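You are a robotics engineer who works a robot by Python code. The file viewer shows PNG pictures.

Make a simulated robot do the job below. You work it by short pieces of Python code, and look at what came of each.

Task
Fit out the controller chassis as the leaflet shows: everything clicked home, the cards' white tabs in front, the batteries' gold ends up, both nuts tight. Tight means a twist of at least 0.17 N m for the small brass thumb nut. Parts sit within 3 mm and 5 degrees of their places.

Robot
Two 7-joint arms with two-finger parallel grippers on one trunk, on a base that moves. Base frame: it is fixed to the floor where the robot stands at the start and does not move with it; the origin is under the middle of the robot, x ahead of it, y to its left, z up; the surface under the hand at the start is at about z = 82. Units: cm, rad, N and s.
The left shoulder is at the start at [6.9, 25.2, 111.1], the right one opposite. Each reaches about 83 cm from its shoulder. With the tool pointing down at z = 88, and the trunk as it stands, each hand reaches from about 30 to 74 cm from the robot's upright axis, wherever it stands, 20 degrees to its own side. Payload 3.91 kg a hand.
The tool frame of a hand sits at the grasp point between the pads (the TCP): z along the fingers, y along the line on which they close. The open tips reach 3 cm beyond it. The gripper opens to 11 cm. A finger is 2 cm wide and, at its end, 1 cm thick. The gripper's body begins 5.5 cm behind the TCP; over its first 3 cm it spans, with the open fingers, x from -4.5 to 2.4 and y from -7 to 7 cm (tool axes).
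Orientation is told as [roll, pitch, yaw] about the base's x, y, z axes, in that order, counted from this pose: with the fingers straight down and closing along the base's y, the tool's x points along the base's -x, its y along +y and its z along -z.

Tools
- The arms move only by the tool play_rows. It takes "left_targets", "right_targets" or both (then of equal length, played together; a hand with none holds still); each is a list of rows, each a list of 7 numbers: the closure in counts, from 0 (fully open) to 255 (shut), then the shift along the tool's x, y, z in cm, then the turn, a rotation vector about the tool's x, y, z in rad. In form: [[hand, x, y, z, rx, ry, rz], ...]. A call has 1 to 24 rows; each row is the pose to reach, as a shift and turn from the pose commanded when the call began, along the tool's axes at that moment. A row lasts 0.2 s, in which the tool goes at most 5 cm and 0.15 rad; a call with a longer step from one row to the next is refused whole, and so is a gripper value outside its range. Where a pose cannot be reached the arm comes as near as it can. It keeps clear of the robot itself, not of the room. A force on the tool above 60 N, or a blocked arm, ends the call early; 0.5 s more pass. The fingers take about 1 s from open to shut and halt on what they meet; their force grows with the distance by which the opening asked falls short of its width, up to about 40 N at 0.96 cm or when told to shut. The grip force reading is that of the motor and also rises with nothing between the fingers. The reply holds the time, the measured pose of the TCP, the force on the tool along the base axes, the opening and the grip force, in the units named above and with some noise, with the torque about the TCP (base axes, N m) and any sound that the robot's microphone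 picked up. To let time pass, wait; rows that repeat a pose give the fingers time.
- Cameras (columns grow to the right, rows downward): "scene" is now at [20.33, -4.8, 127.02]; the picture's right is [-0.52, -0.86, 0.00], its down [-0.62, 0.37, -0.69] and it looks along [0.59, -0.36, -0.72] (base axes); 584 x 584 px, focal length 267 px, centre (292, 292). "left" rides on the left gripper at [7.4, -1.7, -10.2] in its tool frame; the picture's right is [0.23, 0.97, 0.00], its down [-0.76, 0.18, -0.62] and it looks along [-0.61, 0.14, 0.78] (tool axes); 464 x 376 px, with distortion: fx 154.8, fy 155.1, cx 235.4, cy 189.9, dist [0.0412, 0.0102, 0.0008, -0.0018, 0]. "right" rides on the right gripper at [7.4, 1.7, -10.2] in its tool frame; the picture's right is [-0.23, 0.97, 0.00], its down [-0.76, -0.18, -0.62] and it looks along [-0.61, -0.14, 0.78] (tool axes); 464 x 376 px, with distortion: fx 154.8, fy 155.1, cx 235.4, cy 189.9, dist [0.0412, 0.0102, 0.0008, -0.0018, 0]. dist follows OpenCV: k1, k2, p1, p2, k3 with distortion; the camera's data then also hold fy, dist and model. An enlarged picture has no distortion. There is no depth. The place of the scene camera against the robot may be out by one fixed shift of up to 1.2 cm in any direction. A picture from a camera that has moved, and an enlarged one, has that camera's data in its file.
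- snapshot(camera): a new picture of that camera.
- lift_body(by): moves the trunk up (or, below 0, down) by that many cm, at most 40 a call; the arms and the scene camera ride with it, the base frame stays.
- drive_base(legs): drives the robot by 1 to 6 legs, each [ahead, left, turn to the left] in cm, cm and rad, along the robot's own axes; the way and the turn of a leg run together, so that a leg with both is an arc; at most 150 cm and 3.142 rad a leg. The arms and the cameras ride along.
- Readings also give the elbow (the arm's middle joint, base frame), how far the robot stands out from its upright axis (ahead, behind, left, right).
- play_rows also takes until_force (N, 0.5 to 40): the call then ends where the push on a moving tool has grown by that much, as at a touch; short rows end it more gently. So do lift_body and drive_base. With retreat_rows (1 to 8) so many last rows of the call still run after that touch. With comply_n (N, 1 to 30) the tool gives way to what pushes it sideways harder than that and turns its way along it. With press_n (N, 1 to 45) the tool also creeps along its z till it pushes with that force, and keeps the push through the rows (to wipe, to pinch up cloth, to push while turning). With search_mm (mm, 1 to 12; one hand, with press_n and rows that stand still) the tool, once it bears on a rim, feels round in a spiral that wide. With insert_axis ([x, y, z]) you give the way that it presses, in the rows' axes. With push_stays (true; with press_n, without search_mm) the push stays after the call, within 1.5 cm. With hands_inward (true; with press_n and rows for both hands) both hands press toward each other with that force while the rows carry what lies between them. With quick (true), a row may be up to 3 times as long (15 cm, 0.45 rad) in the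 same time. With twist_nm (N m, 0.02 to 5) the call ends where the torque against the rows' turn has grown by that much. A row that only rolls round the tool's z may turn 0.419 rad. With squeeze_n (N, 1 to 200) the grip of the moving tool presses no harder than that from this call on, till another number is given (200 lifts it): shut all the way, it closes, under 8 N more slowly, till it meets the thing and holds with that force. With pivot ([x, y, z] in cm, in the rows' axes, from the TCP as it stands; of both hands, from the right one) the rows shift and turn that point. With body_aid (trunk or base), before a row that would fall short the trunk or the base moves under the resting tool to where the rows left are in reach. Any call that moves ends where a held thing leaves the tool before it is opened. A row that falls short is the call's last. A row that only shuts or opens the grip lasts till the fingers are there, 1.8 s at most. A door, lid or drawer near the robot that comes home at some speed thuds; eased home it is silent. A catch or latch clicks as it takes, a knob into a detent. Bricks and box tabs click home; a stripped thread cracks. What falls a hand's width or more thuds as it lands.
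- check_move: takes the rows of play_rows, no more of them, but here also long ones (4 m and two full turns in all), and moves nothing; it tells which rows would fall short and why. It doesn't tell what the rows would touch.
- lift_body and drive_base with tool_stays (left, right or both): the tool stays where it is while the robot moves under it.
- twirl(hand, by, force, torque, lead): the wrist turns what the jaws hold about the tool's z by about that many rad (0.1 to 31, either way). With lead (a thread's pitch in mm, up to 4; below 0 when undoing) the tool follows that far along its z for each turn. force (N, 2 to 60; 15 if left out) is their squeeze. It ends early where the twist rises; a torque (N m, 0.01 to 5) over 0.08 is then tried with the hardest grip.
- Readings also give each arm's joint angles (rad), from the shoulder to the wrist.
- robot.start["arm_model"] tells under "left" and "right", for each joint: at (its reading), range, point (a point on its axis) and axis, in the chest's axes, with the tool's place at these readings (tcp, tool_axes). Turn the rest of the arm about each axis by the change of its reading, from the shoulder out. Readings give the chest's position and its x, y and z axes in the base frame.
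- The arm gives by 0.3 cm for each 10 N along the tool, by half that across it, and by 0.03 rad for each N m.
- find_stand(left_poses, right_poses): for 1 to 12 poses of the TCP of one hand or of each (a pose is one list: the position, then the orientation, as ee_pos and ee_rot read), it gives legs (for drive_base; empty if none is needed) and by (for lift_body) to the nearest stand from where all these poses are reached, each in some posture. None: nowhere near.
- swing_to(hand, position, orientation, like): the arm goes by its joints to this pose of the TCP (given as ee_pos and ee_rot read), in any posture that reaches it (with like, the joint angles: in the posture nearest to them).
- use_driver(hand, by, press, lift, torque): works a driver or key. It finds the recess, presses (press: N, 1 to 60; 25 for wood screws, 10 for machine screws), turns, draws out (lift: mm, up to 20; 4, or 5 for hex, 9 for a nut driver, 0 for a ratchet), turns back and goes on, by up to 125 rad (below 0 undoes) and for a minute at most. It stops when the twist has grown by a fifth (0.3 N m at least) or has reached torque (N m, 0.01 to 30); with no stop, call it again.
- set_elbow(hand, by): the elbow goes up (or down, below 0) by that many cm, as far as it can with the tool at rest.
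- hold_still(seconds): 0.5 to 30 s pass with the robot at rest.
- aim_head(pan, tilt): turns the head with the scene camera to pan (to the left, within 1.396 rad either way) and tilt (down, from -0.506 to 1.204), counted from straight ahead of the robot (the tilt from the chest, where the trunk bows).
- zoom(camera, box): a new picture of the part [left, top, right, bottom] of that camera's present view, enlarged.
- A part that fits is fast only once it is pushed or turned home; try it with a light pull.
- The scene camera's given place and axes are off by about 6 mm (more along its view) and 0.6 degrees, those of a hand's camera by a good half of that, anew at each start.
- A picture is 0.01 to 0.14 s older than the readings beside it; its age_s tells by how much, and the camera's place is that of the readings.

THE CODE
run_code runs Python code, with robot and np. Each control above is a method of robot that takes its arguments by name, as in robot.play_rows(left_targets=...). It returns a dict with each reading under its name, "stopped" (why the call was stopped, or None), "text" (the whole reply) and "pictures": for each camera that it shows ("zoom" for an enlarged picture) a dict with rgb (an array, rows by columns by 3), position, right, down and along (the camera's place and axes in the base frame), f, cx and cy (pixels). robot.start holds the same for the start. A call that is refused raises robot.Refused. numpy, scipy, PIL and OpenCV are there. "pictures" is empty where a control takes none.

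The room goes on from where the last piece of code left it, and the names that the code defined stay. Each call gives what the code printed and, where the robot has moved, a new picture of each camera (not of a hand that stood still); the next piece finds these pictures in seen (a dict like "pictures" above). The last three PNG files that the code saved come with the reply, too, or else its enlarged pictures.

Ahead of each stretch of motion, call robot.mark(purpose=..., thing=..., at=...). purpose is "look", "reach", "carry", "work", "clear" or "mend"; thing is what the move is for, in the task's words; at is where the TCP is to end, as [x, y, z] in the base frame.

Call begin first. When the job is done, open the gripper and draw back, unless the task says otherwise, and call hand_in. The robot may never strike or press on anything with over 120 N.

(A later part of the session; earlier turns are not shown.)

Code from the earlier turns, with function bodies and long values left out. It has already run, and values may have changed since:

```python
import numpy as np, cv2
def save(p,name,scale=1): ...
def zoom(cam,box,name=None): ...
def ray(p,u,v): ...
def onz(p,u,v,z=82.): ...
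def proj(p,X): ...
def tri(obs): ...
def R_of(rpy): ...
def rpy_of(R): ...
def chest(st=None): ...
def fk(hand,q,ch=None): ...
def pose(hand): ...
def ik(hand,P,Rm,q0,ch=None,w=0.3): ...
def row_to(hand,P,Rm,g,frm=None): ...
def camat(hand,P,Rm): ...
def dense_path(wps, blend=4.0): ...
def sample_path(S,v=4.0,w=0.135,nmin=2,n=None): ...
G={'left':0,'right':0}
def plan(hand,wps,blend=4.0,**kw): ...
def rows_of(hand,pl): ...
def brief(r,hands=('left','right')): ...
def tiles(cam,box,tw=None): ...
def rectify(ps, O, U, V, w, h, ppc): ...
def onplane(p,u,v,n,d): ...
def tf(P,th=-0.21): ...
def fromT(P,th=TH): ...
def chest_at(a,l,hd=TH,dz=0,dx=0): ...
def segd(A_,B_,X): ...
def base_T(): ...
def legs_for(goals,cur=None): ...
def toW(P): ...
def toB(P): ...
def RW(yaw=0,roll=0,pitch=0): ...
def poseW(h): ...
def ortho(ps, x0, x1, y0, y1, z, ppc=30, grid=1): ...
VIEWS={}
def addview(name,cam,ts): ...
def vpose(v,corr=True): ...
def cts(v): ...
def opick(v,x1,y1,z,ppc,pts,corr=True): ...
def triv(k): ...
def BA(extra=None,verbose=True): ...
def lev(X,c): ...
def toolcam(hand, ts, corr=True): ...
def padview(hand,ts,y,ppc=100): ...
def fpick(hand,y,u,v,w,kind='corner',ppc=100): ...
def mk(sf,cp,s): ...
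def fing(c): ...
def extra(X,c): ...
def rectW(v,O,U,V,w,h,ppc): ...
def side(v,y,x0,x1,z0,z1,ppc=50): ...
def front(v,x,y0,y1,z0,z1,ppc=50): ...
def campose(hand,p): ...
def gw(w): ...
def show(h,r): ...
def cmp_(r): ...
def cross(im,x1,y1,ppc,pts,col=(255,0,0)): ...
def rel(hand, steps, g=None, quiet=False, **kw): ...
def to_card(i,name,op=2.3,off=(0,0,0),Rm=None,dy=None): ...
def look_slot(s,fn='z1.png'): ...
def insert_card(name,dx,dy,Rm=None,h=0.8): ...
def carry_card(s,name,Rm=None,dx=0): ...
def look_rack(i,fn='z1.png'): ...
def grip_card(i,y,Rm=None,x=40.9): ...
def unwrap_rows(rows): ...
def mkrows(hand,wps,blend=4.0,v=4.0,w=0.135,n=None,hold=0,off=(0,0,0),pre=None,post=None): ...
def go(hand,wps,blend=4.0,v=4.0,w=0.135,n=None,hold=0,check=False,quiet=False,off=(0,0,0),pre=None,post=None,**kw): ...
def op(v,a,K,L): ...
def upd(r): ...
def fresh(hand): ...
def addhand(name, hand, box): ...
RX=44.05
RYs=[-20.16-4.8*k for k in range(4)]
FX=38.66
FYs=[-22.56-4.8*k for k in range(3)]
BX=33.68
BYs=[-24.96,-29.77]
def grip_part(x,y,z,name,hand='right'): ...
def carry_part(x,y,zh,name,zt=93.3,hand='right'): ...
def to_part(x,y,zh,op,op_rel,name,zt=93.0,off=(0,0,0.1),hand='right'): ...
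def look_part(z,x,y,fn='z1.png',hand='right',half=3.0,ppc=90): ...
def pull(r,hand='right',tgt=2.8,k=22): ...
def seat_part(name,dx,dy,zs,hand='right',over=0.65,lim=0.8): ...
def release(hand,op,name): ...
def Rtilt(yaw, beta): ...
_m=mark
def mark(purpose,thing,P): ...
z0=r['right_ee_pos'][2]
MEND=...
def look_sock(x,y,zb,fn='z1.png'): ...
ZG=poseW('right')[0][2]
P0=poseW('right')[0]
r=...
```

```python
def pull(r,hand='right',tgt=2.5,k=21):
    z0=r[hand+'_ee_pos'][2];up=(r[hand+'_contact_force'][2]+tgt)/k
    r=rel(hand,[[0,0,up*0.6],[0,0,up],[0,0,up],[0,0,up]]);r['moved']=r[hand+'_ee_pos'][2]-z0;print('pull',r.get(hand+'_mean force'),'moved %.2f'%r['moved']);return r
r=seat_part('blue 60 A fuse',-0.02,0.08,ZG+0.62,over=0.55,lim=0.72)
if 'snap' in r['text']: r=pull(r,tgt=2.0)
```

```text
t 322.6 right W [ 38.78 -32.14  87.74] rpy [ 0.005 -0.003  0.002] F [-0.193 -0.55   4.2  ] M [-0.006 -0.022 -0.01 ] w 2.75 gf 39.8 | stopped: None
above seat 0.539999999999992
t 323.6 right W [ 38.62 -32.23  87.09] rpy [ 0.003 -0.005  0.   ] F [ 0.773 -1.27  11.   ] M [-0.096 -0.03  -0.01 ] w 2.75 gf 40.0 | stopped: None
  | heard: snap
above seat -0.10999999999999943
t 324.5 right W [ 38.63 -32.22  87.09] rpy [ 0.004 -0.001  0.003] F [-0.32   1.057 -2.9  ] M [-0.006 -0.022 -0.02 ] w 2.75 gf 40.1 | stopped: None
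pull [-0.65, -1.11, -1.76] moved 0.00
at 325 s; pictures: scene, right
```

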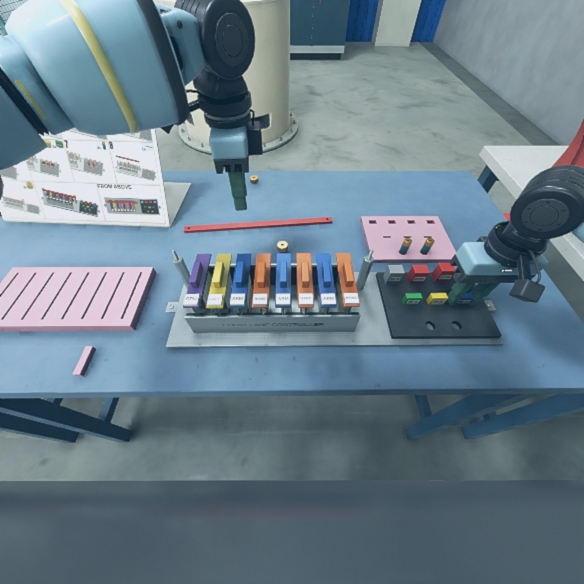

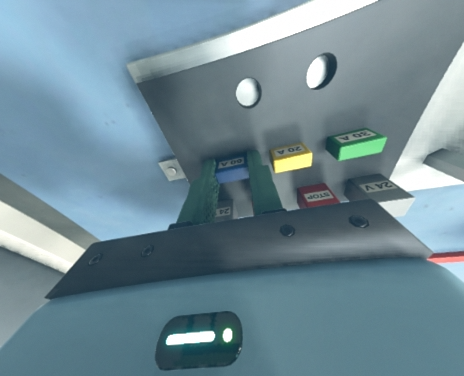

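```python
def to_part(x,y,zh,op,name,zt=92.5,hand='right'):
    fresh(hand);P0=poseW(hand)[0]
    wps=[([P0[0],P0[1],zt],None),([x,y,zt],RW(),gw(op)),([x,y,zh],)]
    mark('reach',name,[x,y,zh-3]);return go(hand,wps,blend=1.8,v=3.2,hold=1)
r=release('right',3.5,'blue 60 A fuse')
if r['right_gripper_width']>3.3:
    r=to_part(52.82,-29.85,90.9,2.7,'battery',zt=92.8);look_part(86.6,52.8,-29.85)
```

```text
t 325.3 right W [ 38.77 -32.15  87.23] rpy [ 0.004 -0.001  0.003] F [0.274 0.159 0.6  ] M [-0.008 -0.012 -0.03 ] w 3.48 gf 0.1 | stopped: None
t 327.3 right W [ 53.01 -29.85  90.86] rpy [-0.001  0.001  0.003] F [ 0.49   0.101 -0.1  ] M [-0.014 -0.033  0.   ] w 2.68 gf 0.0 | stopped: None
   cam-pose [ 53.01  -29.848  90.86 ] [-0.001  0.001  0.003]
tcp [ 53.01  -29.848  90.86 ] dcam [-0.189 -0.002  0.072]
at 327 s; pictures: scene, right, z1.png
```

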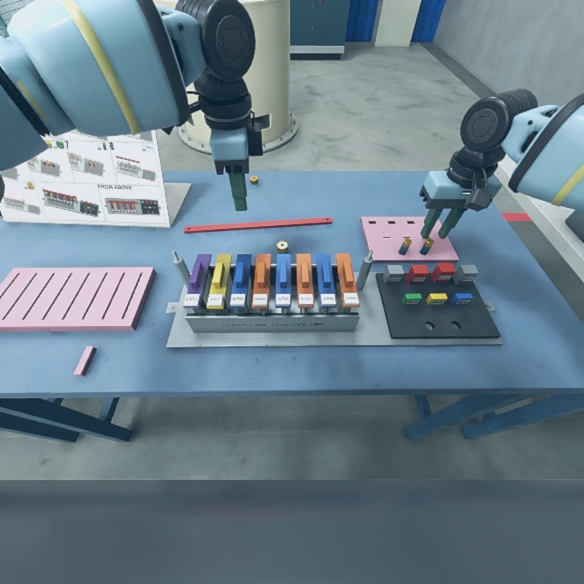

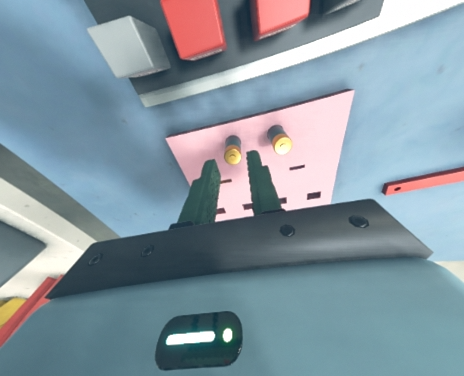

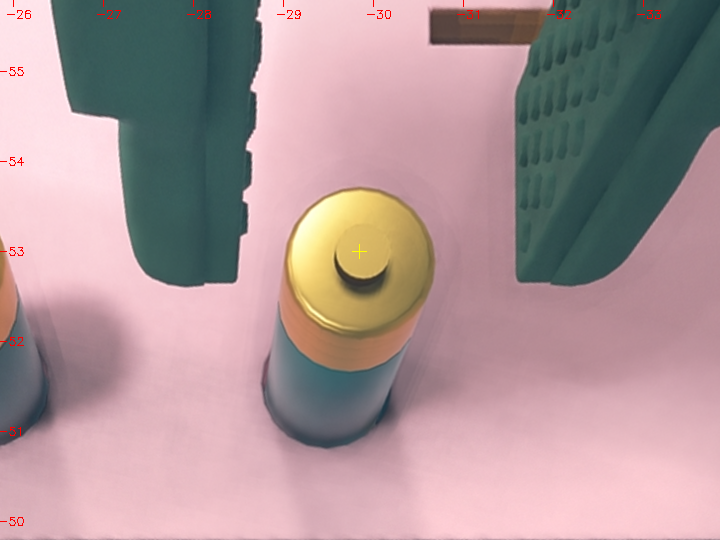

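```python
r=grip_part(52.88,-29.86,87.4,'battery');ZG=poseW('right')[0][2];P0=poseW('right')[0]
if not r['stopped'] and 1.3<r['right_gripper_width']<1.8:
    r=carry_part(BX+0.15+(P0[0]-52.88),BYs[1]-0.05,89.9,'battery',zt=94.2)
    look_sock(BX,BYs[1],81.95+poseW('right')[0][2]-ZG)
```

```text
t 329.1 right W [ 52.72 -29.97  87.53] rpy [-0.002 -0.001  0.003] F [0.098 0.02  0.5  ] M [-0.018 -0.014  0.   ] w 2.68 gf 0.1 | stopped: None
   cam-pose [ 52.719 -29.97   87.53 ] [-0.002 -0.001  0.003]
t 329.8 right W [ 52.74 -29.86  87.5 ] rpy [-0.001 -0.001  0.004] F [0.342 1.806 0.2  ] M [ 0.063 -0.007  0.   ] w 1.58 gf 40.3 | stopped: None
t 332.7 right W [ 33.51 -29.76  89.84] rpy [-0.003  0.001 -0.008] F [-0.236  0.155  0.2  ] M [-0.01  -0.002  0.   ] w 1.58 gf 40.3 | stopped: None
   cam-pose [ 33.509 -29.759  89.84 ] [-0.003  0.001 -0.008]
dcam [-0.029  0.024  0.147] cam [ 26.812 -27.911  99.373] zb 84.29000000000002
scene [ 10.381   0.549 126.375]
at 333 s; pictures: scene, right, z1.png
```

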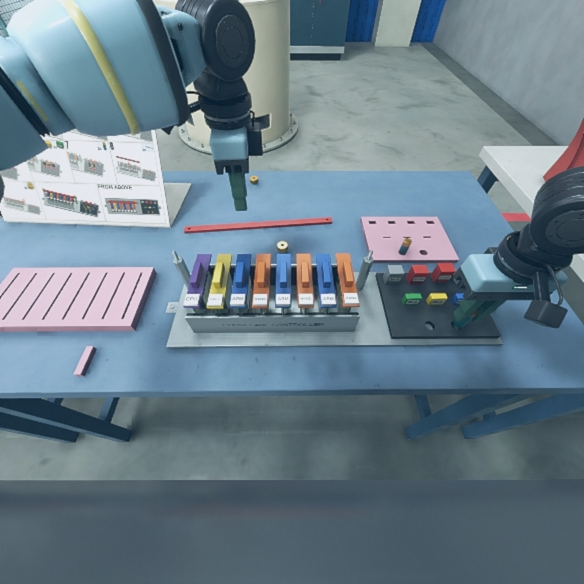

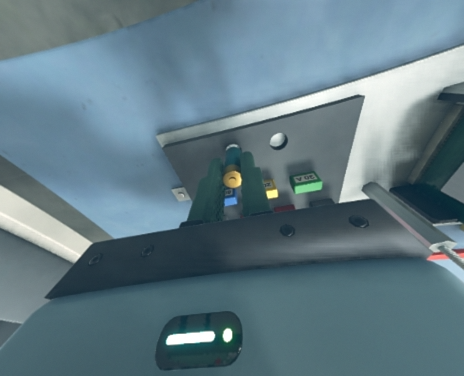

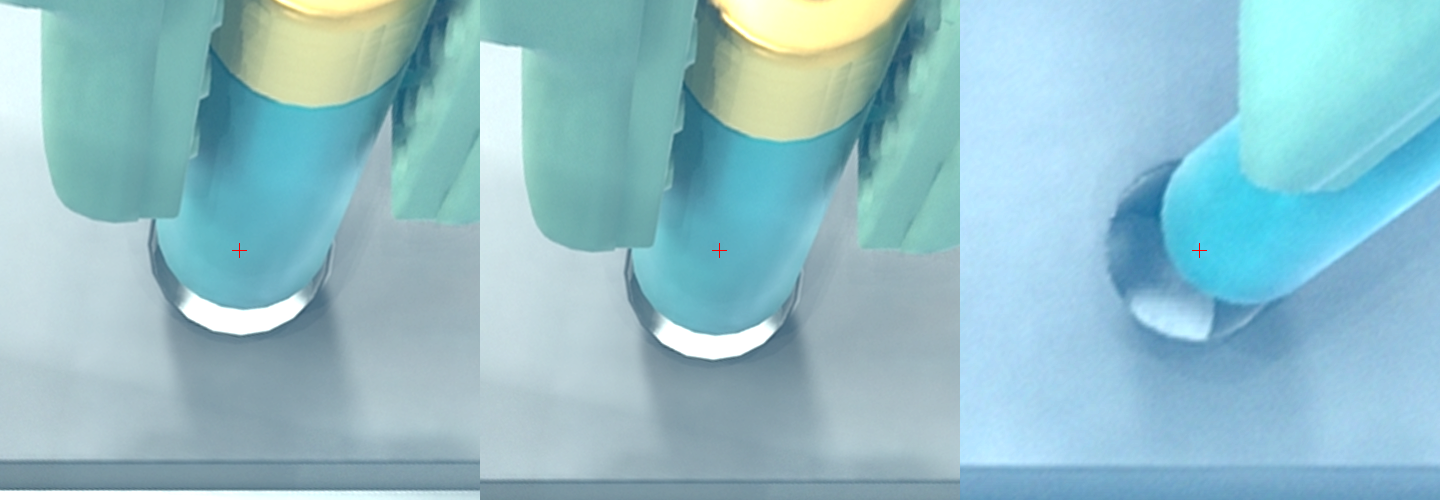

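```python
r=seat_part('battery',0.13,-0.06,ZG+0.6,over=0.55,lim=0.78)
if 'snap' in r['text']: r=pull(r,tgt=1.8)
```

```text
t 334.9 right W [ 33.66 -29.81  88.72] rpy [-0.005  0.001 -0.008] F [-0.824  0.034  0.8  ] M [ 0.011  0.043 -0.07 ] w 1.58 gf 40.2 | stopped: stopped in row 6 (right hand): the force on the tool changed by as much as was asked; the commanded pose now lies on the row's line, as far along as the tool got
  | stopped in row 6 (right hand): the force on the tool changed by as much as was asked; the commanded pose now lies on the row's line, as far along as the tool got
above seat 0.6200000000000045
t 336.0 right W [ 33.75 -29.77  88.22] rpy [-0.006  0.002 -0.007] F [-4.242 -2.203 16.5  ] M [-0.091  0.145  0.02 ] w 1.57 gf 40.2 | stopped: None
  | heard: snap
above seat 0.12000000000000455
t 336.9 right W [ 33.74 -29.76  88.24] rpy [-0.007  0.003 -0.008] F [ 0.073 -2.333 -5.4  ] M [-0.126  0.015  0.   ] w 1.57 gf 39.8 | stopped: None
pull [0.73, 2.36, -4.33] moved 0.02
at 337 s; pictures: scene, right
```

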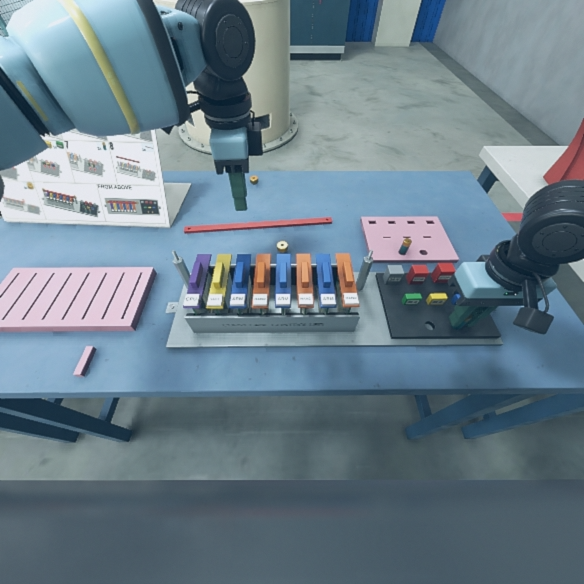

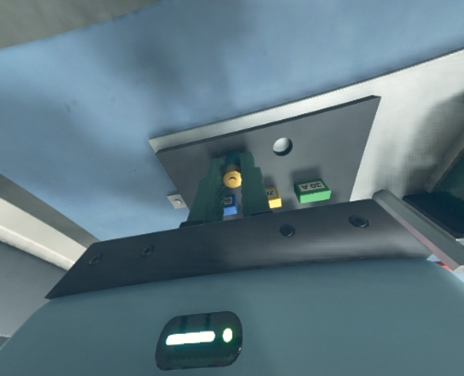

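```python
r=release('right',2.7,'battery')
if r['right_gripper_width']>2.5:
    r=to_part(52.88,-25.05,90.9,2.7,'battery',zt=92.8)
    r=grip_part(52.88,-25.05,87.4,'battery');ZG=poseW('right')[0][2];P0=poseW('right')[0]
    if not r['stopped'] and 1.3<r['right_gripper_width']<1.8:
        r=carry_part(BX+0.17+(P0[0]-52.88),BYs[0]-0.04,89.8,'battery',zt=94.2)
        look_sock(BX,BYs[0],81.95+poseW('right')[0][2]-ZG)
```

```text
t 338.1 right W [ 33.76 -29.76  88.26] rpy [-0.007  0.001 -0.008] F [-0.689  0.368  0.2  ] M [-0.027 -0.016 -0.03 ] w 2.75 gf 0.1 | stopped: None
t 340.6 right W [ 52.8  -25.07  91.28] rpy [ 0.003 -0.001  0.   ] F [ 0.651 -0.682 -0.3  ] M [ 0.014  0.033 -0.04 ] w 2.75 gf 0.0 | stopped: None
   cam-pose [ 52.8   -25.072  91.28 ] [ 0.003 -0.001  0.   ]
t 342.6 right W [ 52.92 -25.01  87.17] rpy [ 0.003 -0.003  0.   ] F [ 0.729 -0.564 -0.5  ] M [0.02  0.004 0.03 ] w 2.75 gf 0.0 | stopped: None
   cam-pose [ 52.919 -25.006  87.17 ] [ 0.003 -0.003  0.   ]
t 343.4 right W [ 52.92 -25.02  87.16] rpy [ 0.003 -0.003  0.   ] F [-0.023  0.608  0.3  ] M [ 0.022 -0.006 -0.05 ] w 1.58 gf 40.2 | stopped: None
t 346.3 right W [ 33.89 -25.04  89.93] rpy [0.002 0.    0.   ] F [ 0.081 -0.392 -0.3  ] M [ 0.059  0.012 -0.02 ] w 1.58 gf 39.9 | stopped: None
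   cam-pose [ 33.894 -25.044  89.93 ] [0.002 0.    0.   ]
dcam [0.039 0.077 0.057] cam [ 27.187 -23.28   99.472] zb 84.72
scene [ 10.369   0.557 126.395]
at 346 s; pictures: scene, right, z1.png
```

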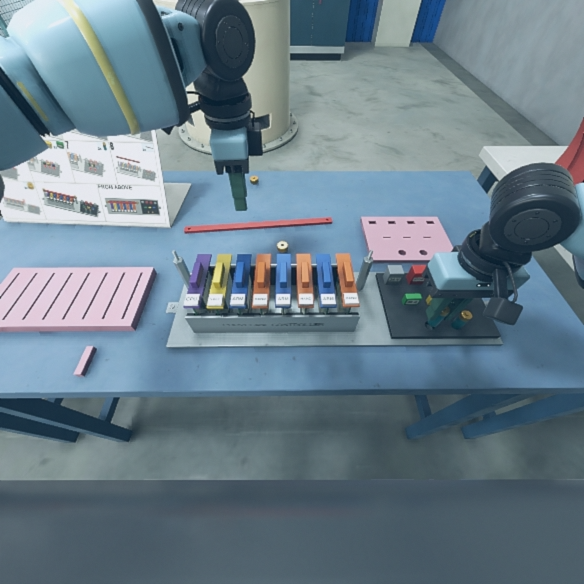

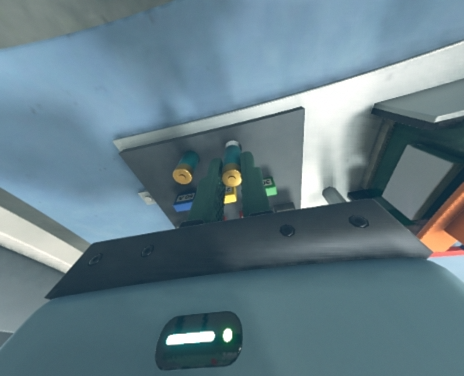

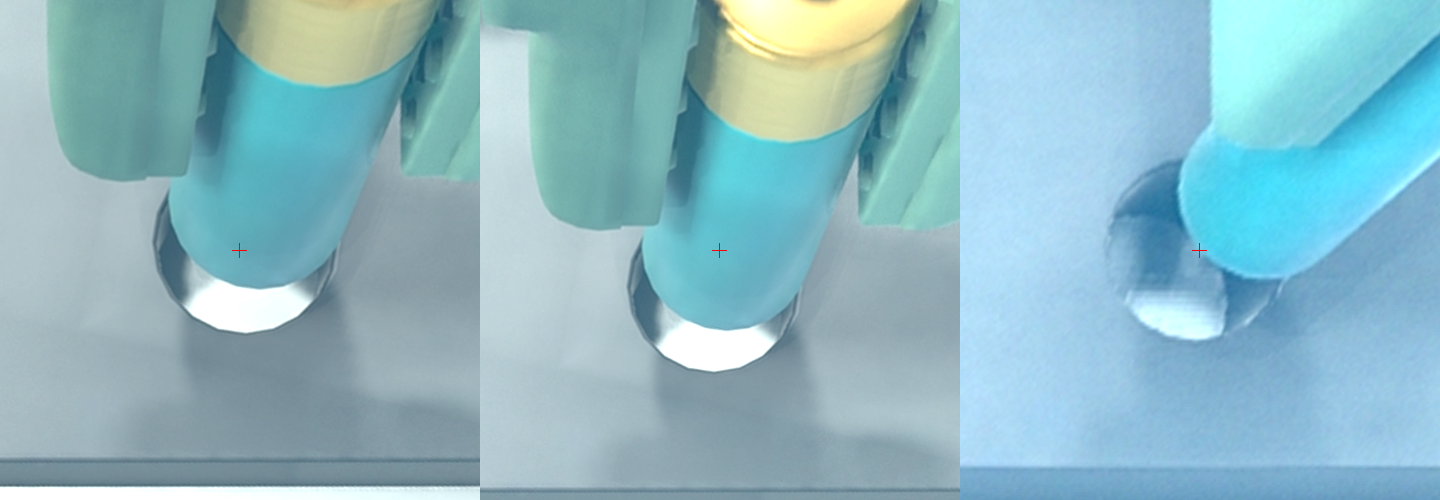

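```python
r=seat_part('battery',0.08,-0.01,ZG+0.68,over=0.55,lim=0.72)
if 'snap' in r['text']: r=pull(r,tgt=1.5)
```

```text
t 348.1 right W [ 34.02 -25.08  88.51] rpy [ 0.003 -0.    -0.002] F [-0.469 -0.199  5.8  ] M [0.031 0.047 0.02 ] w 1.58 gf 39.9 | stopped: None
above seat 0.6700000000000017
t 349.2 right W [ 33.94 -25.06  87.97] rpy [ 0.001 -0.001  0.   ] F [-1.595 -2.167 18.7  ] M [-0.083  0.156  0.   ] w 1.58 gf 39.9 | stopped: None
  | heard: snap
above seat 0.12999999999999545
t 350.1 right W [ 33.94 -25.08  87.99] rpy [0.006 0.003 0.001] F [-0.145  1.195 -3.5  ] M [ 0.096 -0.021  0.01 ] w 1.58 gf 40.5 | stopped: None
pull [-0.31, -2.09, -2.37] moved 0.02
at 350 s; pictures: scene, right
```

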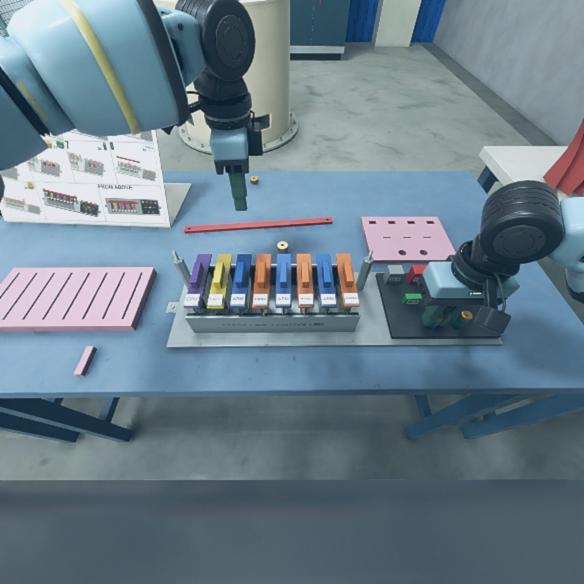

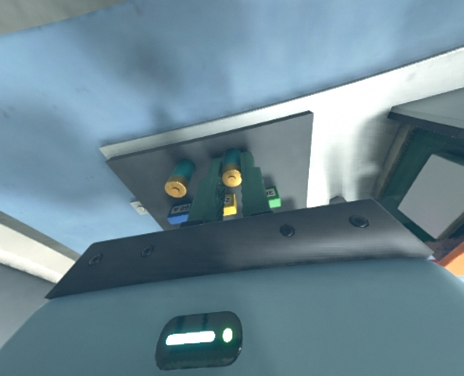

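```python
r=release('right',2.8,'battery')
if r['right_gripper_width']>2.5:
    P0=poseW('right')[0]
    wps=[([P0[0],P0[1],94],None),([40,-27,100],RW(0.6),gw(3.0))]
    mark('clear','battery',wps[-1][0]);r=go('right',wps,blend=3,v=3)
    addhand('Ra','right',[60,30,400,215]);addview('Sa','scene',tiles('scene',[370,250,510,345]))
    save(np.vstack([np.hstack([ortho(cts(v),41,47,-38,-17,87.2,34) for v in('Ra','Sa')]),np.hstack([ortho(cts(v),36.5,41,-38,-17,85.8,34) for v in('Ra','Sa')]),np.hstack([ortho(cts(v),31.5,36,-38,-17,87.15,34) for v in('Ra','Sa')])]),'z1.png')
    save(zoom('scene',[370,235,510,375]),'z2.png',1.5)
bxy=toW(list(r['robot x, y, heading'][:2])+[0])
for bx,by in [(12,-10),(13,-8),(14,-8),(15,-5)]:
    P=np.array([82.24-bx+bxy[0],10.58-by+bxy[1],85.3]);print(bx,by,end=' ');go('left',[([P[0],P[1],95],RW(-1.31)),(P,)],check=True)
```

```text
t 351.1 right W [ 34.03 -25.1   88.15] rpy [0.005 0.003 0.001] F [-0.648  0.172 -0.4  ] M [-0.01  -0.002  0.01 ] w 2.74 gf 0.2 | stopped: None
t 353.3 right W [ 39.81 -26.96  99.98] rpy [-0.006  -0.002   0.6052] F [-0.314  0.037  0.7  ] M [ 0.033 -0.014  0.02 ] w 2.97 gf 0.1 | stopped: None
   cam-pose [ 39.813 -26.957  99.98 ] [-0.006 -0.002  0.605]
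12 -10 8 every row is in reach
13 -8 7 every row is in reach
14 -8 7 every row is in reach
15 -5 7 every row is in reach
at 353 s; pictures: scene, right, z1.png, z2.png
```

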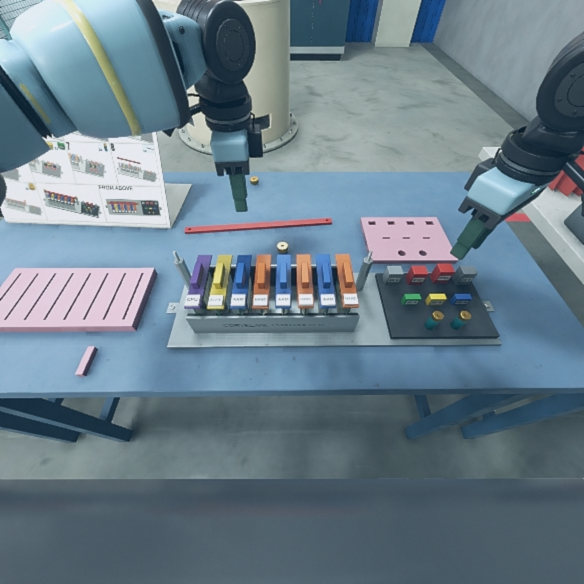

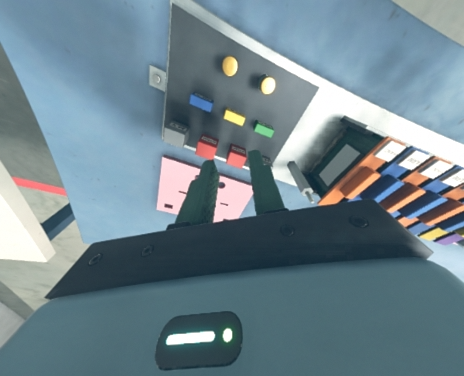

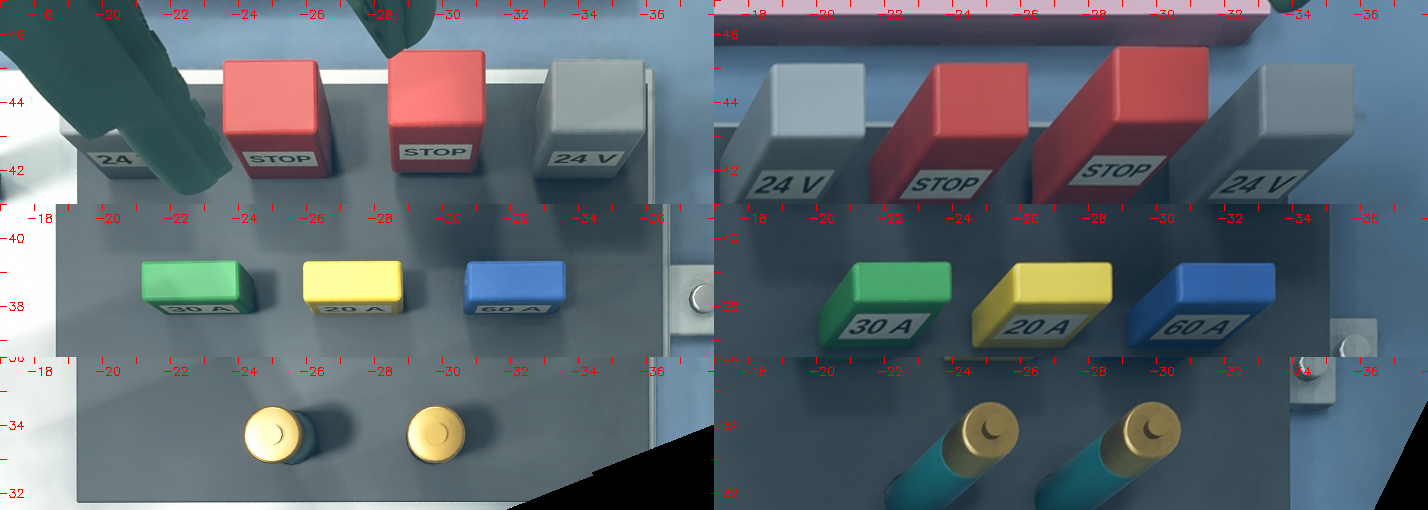

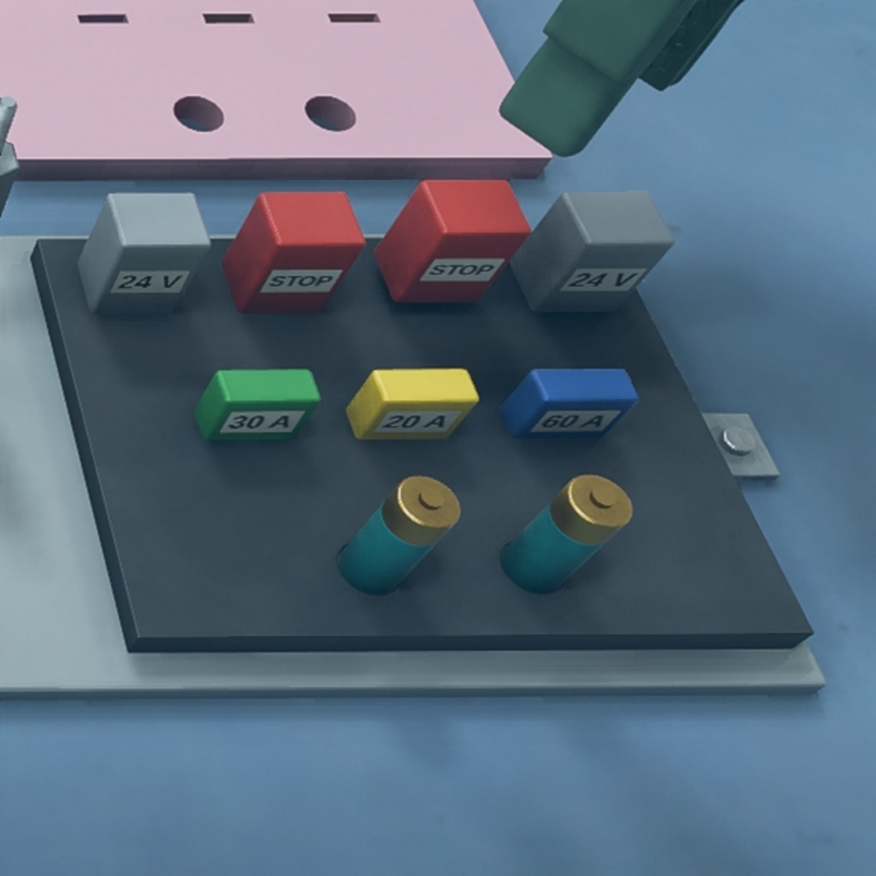

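```python
addhand('Rc','right',[290,110,464,240]);addview('Sc','scene',tiles('scene',[175,245,380,330]));print(toW(vpose('Rc')[0]),toW(vpose('Sc')[0]))
save(np.vstack([ortho(cts('Rc'),32,38,-12,19,91.43,46),ortho(cts('Sc'),32,46,-12,19,91.43,46)]),'z1.png')
```

```text
[ 33.217 -29.26  109.484] [ 10.277   0.558 126.675]
at 353 s; pictures: z1.png
```

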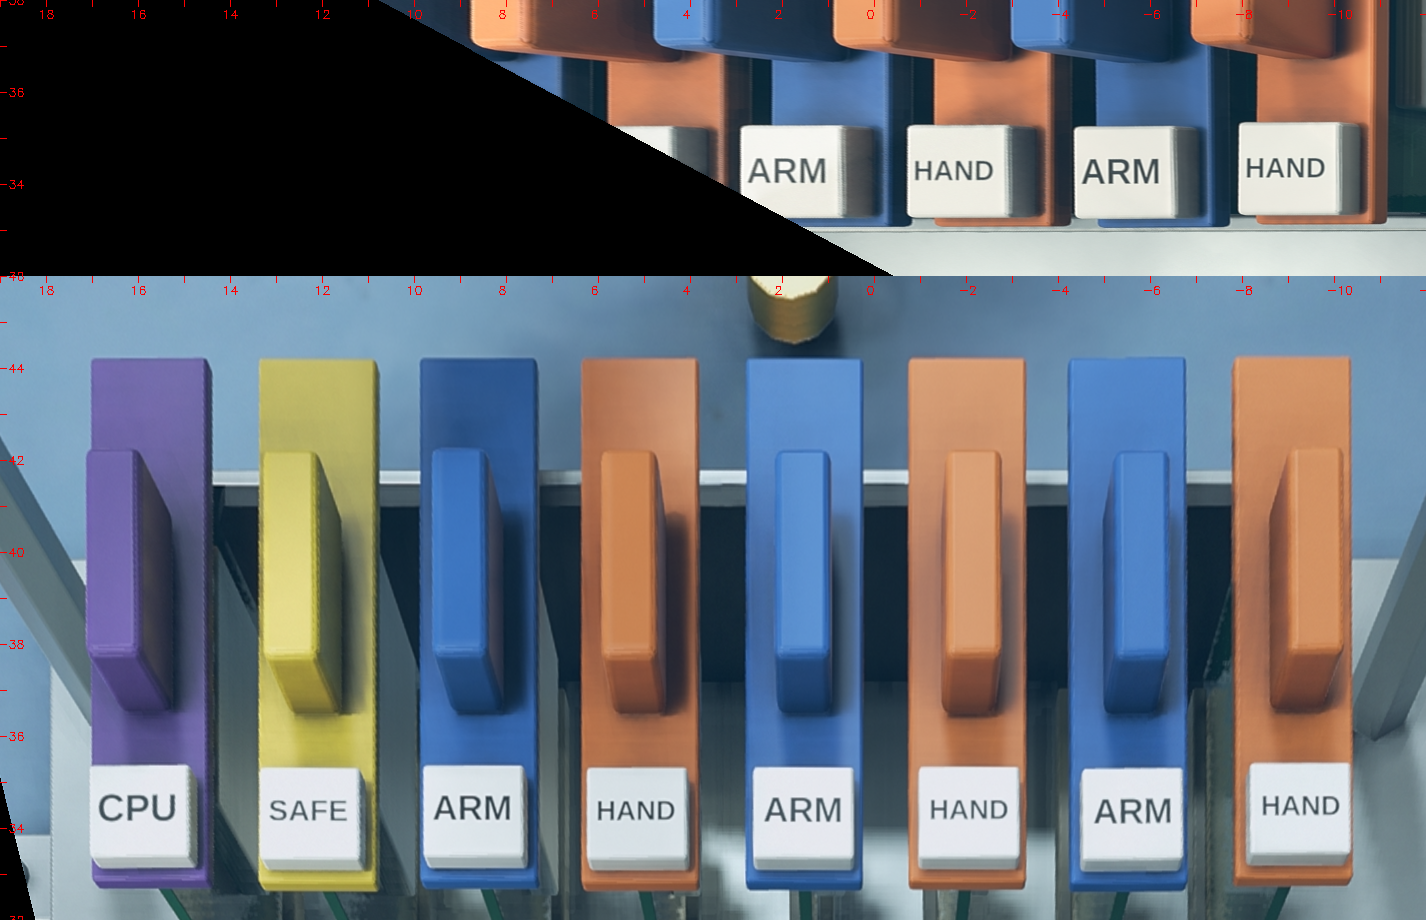

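```python
MEND=True
mark('mend','red STOP relay',[44.22,-29.8,88.9])
r=go('right',[([44.22,-29.8,95],RW(),gw(3.45)),([44.22,-29.8,92.0],)],blend=2,v=2.5,hold=1)
look_part(87.8,44.2,-29.8)
```

```text
t 355.3 right W [ 44.31 -29.89  92.06] rpy [-0.001  0.007 -0.005] F [ 0.216 -0.057  0.6  ] M [ 0.024 -0.016  0.01 ] w 3.47 gf 0.1 | stopped: None
   cam-pose [ 44.309 -29.888  92.06 ] [-0.001  0.007 -0.005]
tcp [ 44.309 -29.888  92.06 ] dcam [0.036 0.141 0.052]
at 355 s; pictures: scene, right, z1.png
```

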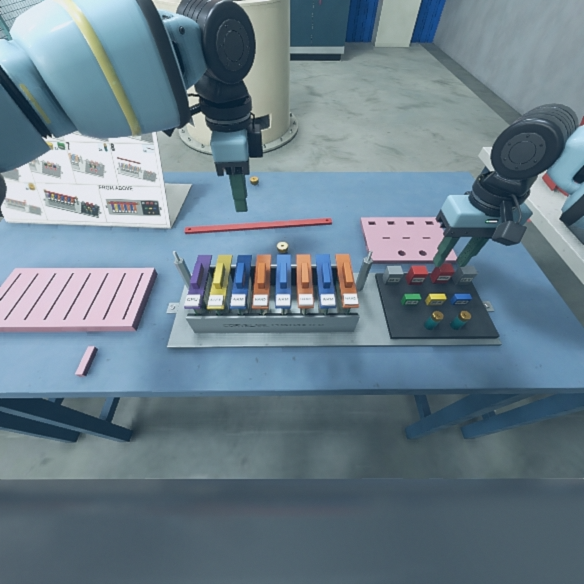

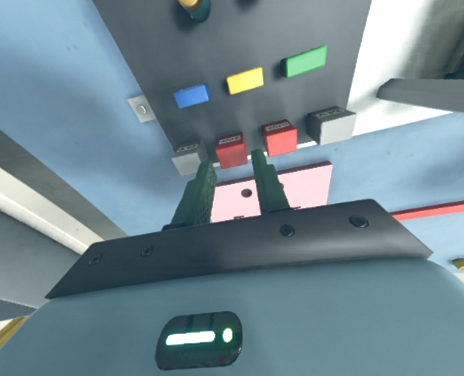

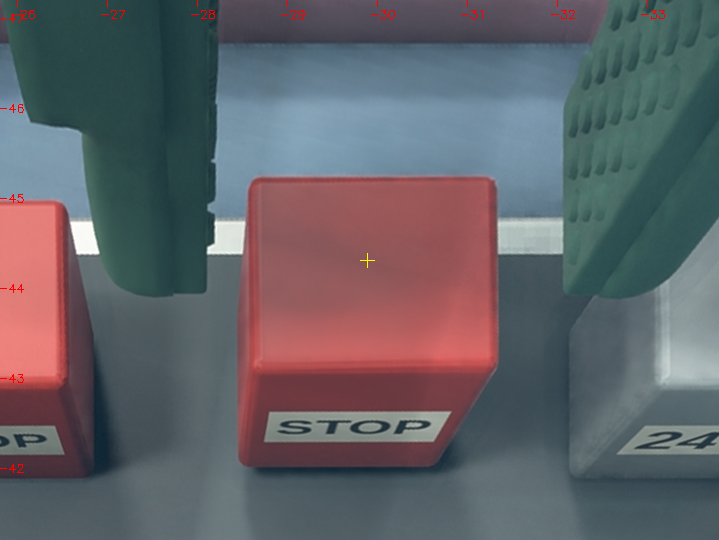

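```python
r=grip_part(44.2,-29.93,89.05,'red STOP relay');ZG=poseW('right')[0][2]
if not r['stopped'] and 2.5<r['right_gripper_width']<2.8:
    r=rel('right',[[0,0,0.35*(i+1)] for i in range(4)]+[[0,0,1.4]],until_force=15)
    look_sock(RX,RYs[2],83.65+0.5+poseW('right')[0][2]-ZG)
```

```text
t 357.0 right W [ 44.07 -29.86  89.05] rpy [-0.001 -0.002  0.005] F [-0.02   0.098  0.5  ] M [-0.049  0.041  0.03 ] w 3.47 gf 0.1 | stopped: None
   cam-pose [ 44.067 -29.856  89.05 ] [-0.001 -0.002  0.005]
t 357.8 right W [ 44.14 -29.7   88.96] rpy [ 0.    -0.002  0.005] F [0.783 0.162 0.2  ] M [0.023 0.035 0.01 ] w 2.67 gf 40.1 | stopped: None
t 359.0 right W [ 44.09 -29.84  90.42] rpy [ 0.    -0.002  0.005] F [-0.527 -0.415 -0.6  ] M [ 0.01   0.002 -0.03 ] w 2.67 gf 39.7 | stopped: None
  | heard: pop
dcam [ 0.036  0.038 -0.157] cam [ 37.34  -28.078  99.929] zb 85.61
scene [ 10.43    0.559 126.235]
at 359 s; pictures: scene, right, z1.png
```

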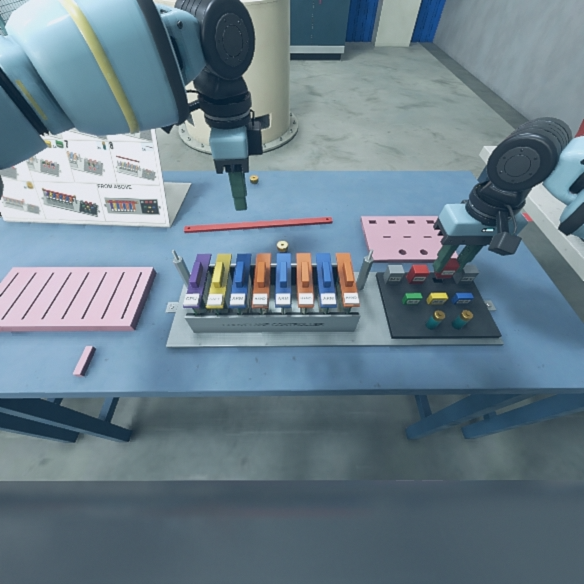

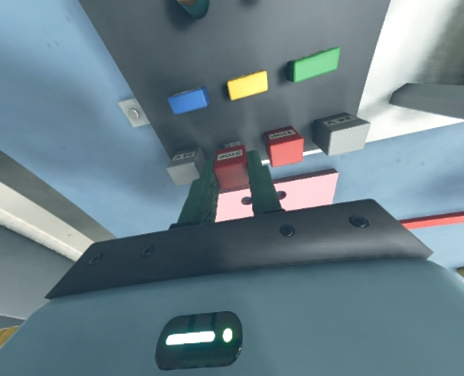

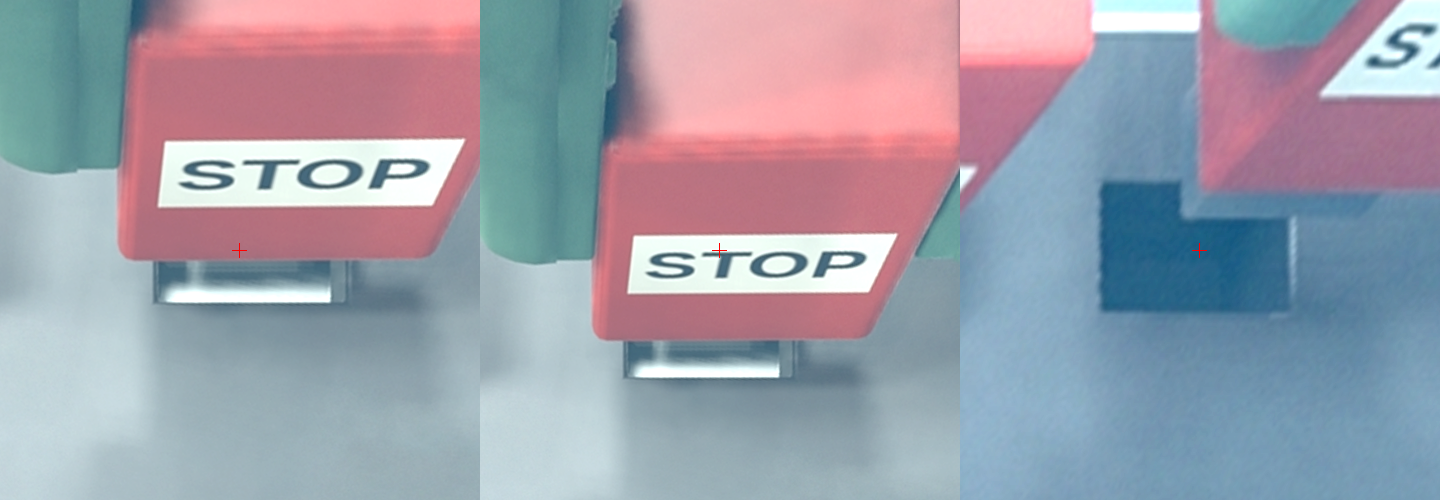

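```python
print(poseW('right'), G, MEND)
```

```text
(array([ 44.094, -29.841,  90.42 ]), array([ 0.   , -0.002,  0.005])) {'left': 181, 'right': 255} True
at 359 s; pictures: none, as the robot has not moved
```

```python
r=seat_part('red STOP relay',-0.04,0.03,88.46,lim=0.82)
print(r['text'])
```

```text
t 360.8 right W [ 44.02 -29.7   89.18] rpy [-0.001 -0.004  0.005] F [-1.23  -0.969  5.   ] M [-0.02   0.047  0.01 ] w 2.67 gf 39.5 | stopped: None
above seat 0.7200000000000131
t 362.1 right W [ 44.08 -29.76  88.47] rpy [ 0.003 -0.007  0.005] F [-1.956 -0.914 17.4  ] M [0.057 0.216 0.06 ] w 2.67 gf 39.9 | stopped: None
  | heard: snap
above seat 0.010000000000005116
time_s: 362.1
left_ee_pos: [59.3, -39.36, 99.96]
left_ee_rot: [-0.006, 0.009, 1.464]
left_contact_force: [1.3, -0.1, -0.4]
left_moment: [0.01, -0.02, 0.01]
left_gripper_width: 3.09
left_grip_force: 0.0
left_joint angles: [2.244, 0.239, -1.627, 1.082, 1.723, -1.646, -0.623]
left_elbow: [76.62, -64.14, 116.61]
right_ee_pos: [74.72, -2.93, 88.47]
right_ee_rot: [0.003, -0.007, 2.943]
right_contact_force: [2.1, 0.5, 17.4]
right_moment: [-0.1, -0.2, 0.06]
right_gripper_width: 2.67
right_grip_force: 39.9
right_joint angles: [2.004, 0.876, -1.581, 1.651, 1.518, -1.504, 0.763]
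right_elbow: [102.53, 10.85, 109.35]
right joints allow a turn about the tool's z of: [2.269, -3.665]
trunk travel left (down, up): [-37.7, 13.8]
robot x, y, heading: [121.71, -43.09, 2.929]
stands out: [67.7, 30.0, 37.2, 55.6]
chest position: [116.85, -42.25, 112.08]
chest axes: [[-0.8562, 0.1849, -0.4824], [-0.2108, -0.9775, -0.0005], [-0.4716, 0.1013, 0.876]]
head pan, tilt: [0.0, 0.948]
heard: snap
at 362 s; pictures: scene, right
```

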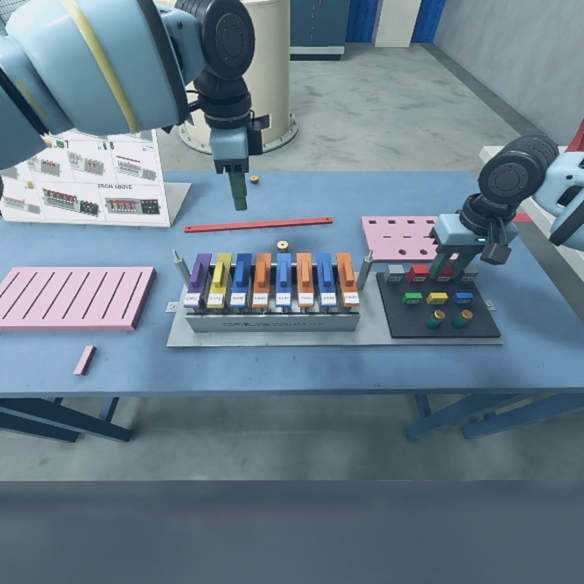

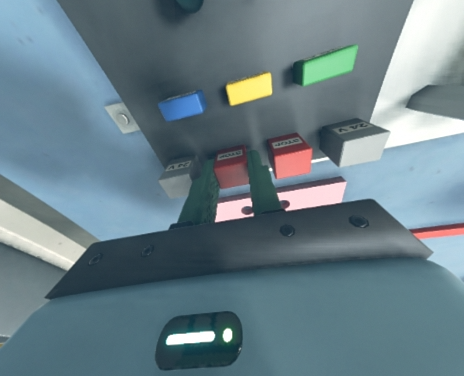

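```python
r=pull(r,tgt=2)
print(r['text'].split('\n')[-1])
if r['moved']<0.95 and 'pop' not in r['text']:
    r=release('right',3.4,'red STOP relay')
print(list(VIEWS.keys()))
```

```text
t 363.0 right W [ 44.11 -29.75  88.47] rpy [0.001 0.    0.004] F [-1.55   0.088 -0.1  ] M [ 0.034  0.13  -0.01 ] w 2.67 gf 40.5 | stopped: None
pull [2.13, -0.61, -0.01] moved 0.00
head pan, tilt: [0.0, 0.948]
t 363.8 right W [ 44.23 -29.87  88.51] rpy [-0.    -0.001 -0.004] F [-0.037 -0.314  0.5  ] M [ 0.006  0.022 -0.01 ] w 3.35 gf 0.1 | stopped: None
['S7', 'S6', 'L5', 'L4', 'R5', 'R4', 'L6', 'L7', 'L8', 'S8', 'La', 'Sa', 'L9', 'Ra', 'S9', 'L10', 'Rg', 'Rb', 'Rc', 'Sc']
at 364 s; pictures: scene, right
```

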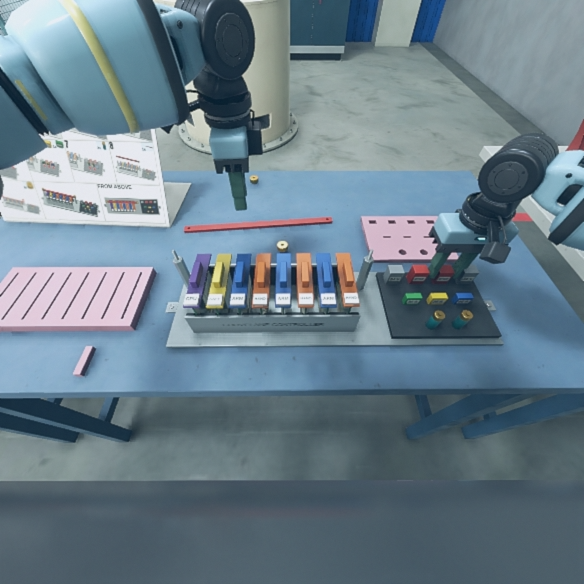

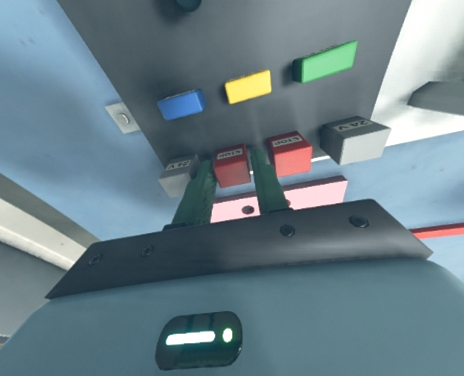

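```python
addhand('Ra','right',[150,110,400,200])
print(toW(vpose('Ra')[0]))
im=ortho(cts('Ra'),41,47.5,-38,-16,87.2,60,grid=0)
save(im,'z1.png')
c=proj(robot.snapshot(camera='scene')['pictures']['scene'],toB([44,-27,86]))[0]
zoom('scene',[c[0]-60,c[1]-45,c[0]+60,c[1]+75],'z2.png')
for k in ['S6','S7']:
    print(k,toW(vpose(k)[0]))
im=ortho(cts('S7'),20,95,-50,65,81.85,8,grid=0);save(im,'z3.png')
```

```text
[ 37.515 -28.078  98.037]
S6 [  1.888   1.903 126.203]
S7 [ 20.465   0.422 126.178]
at 364 s; pictures: z1.png, z2.png, z3.png
```

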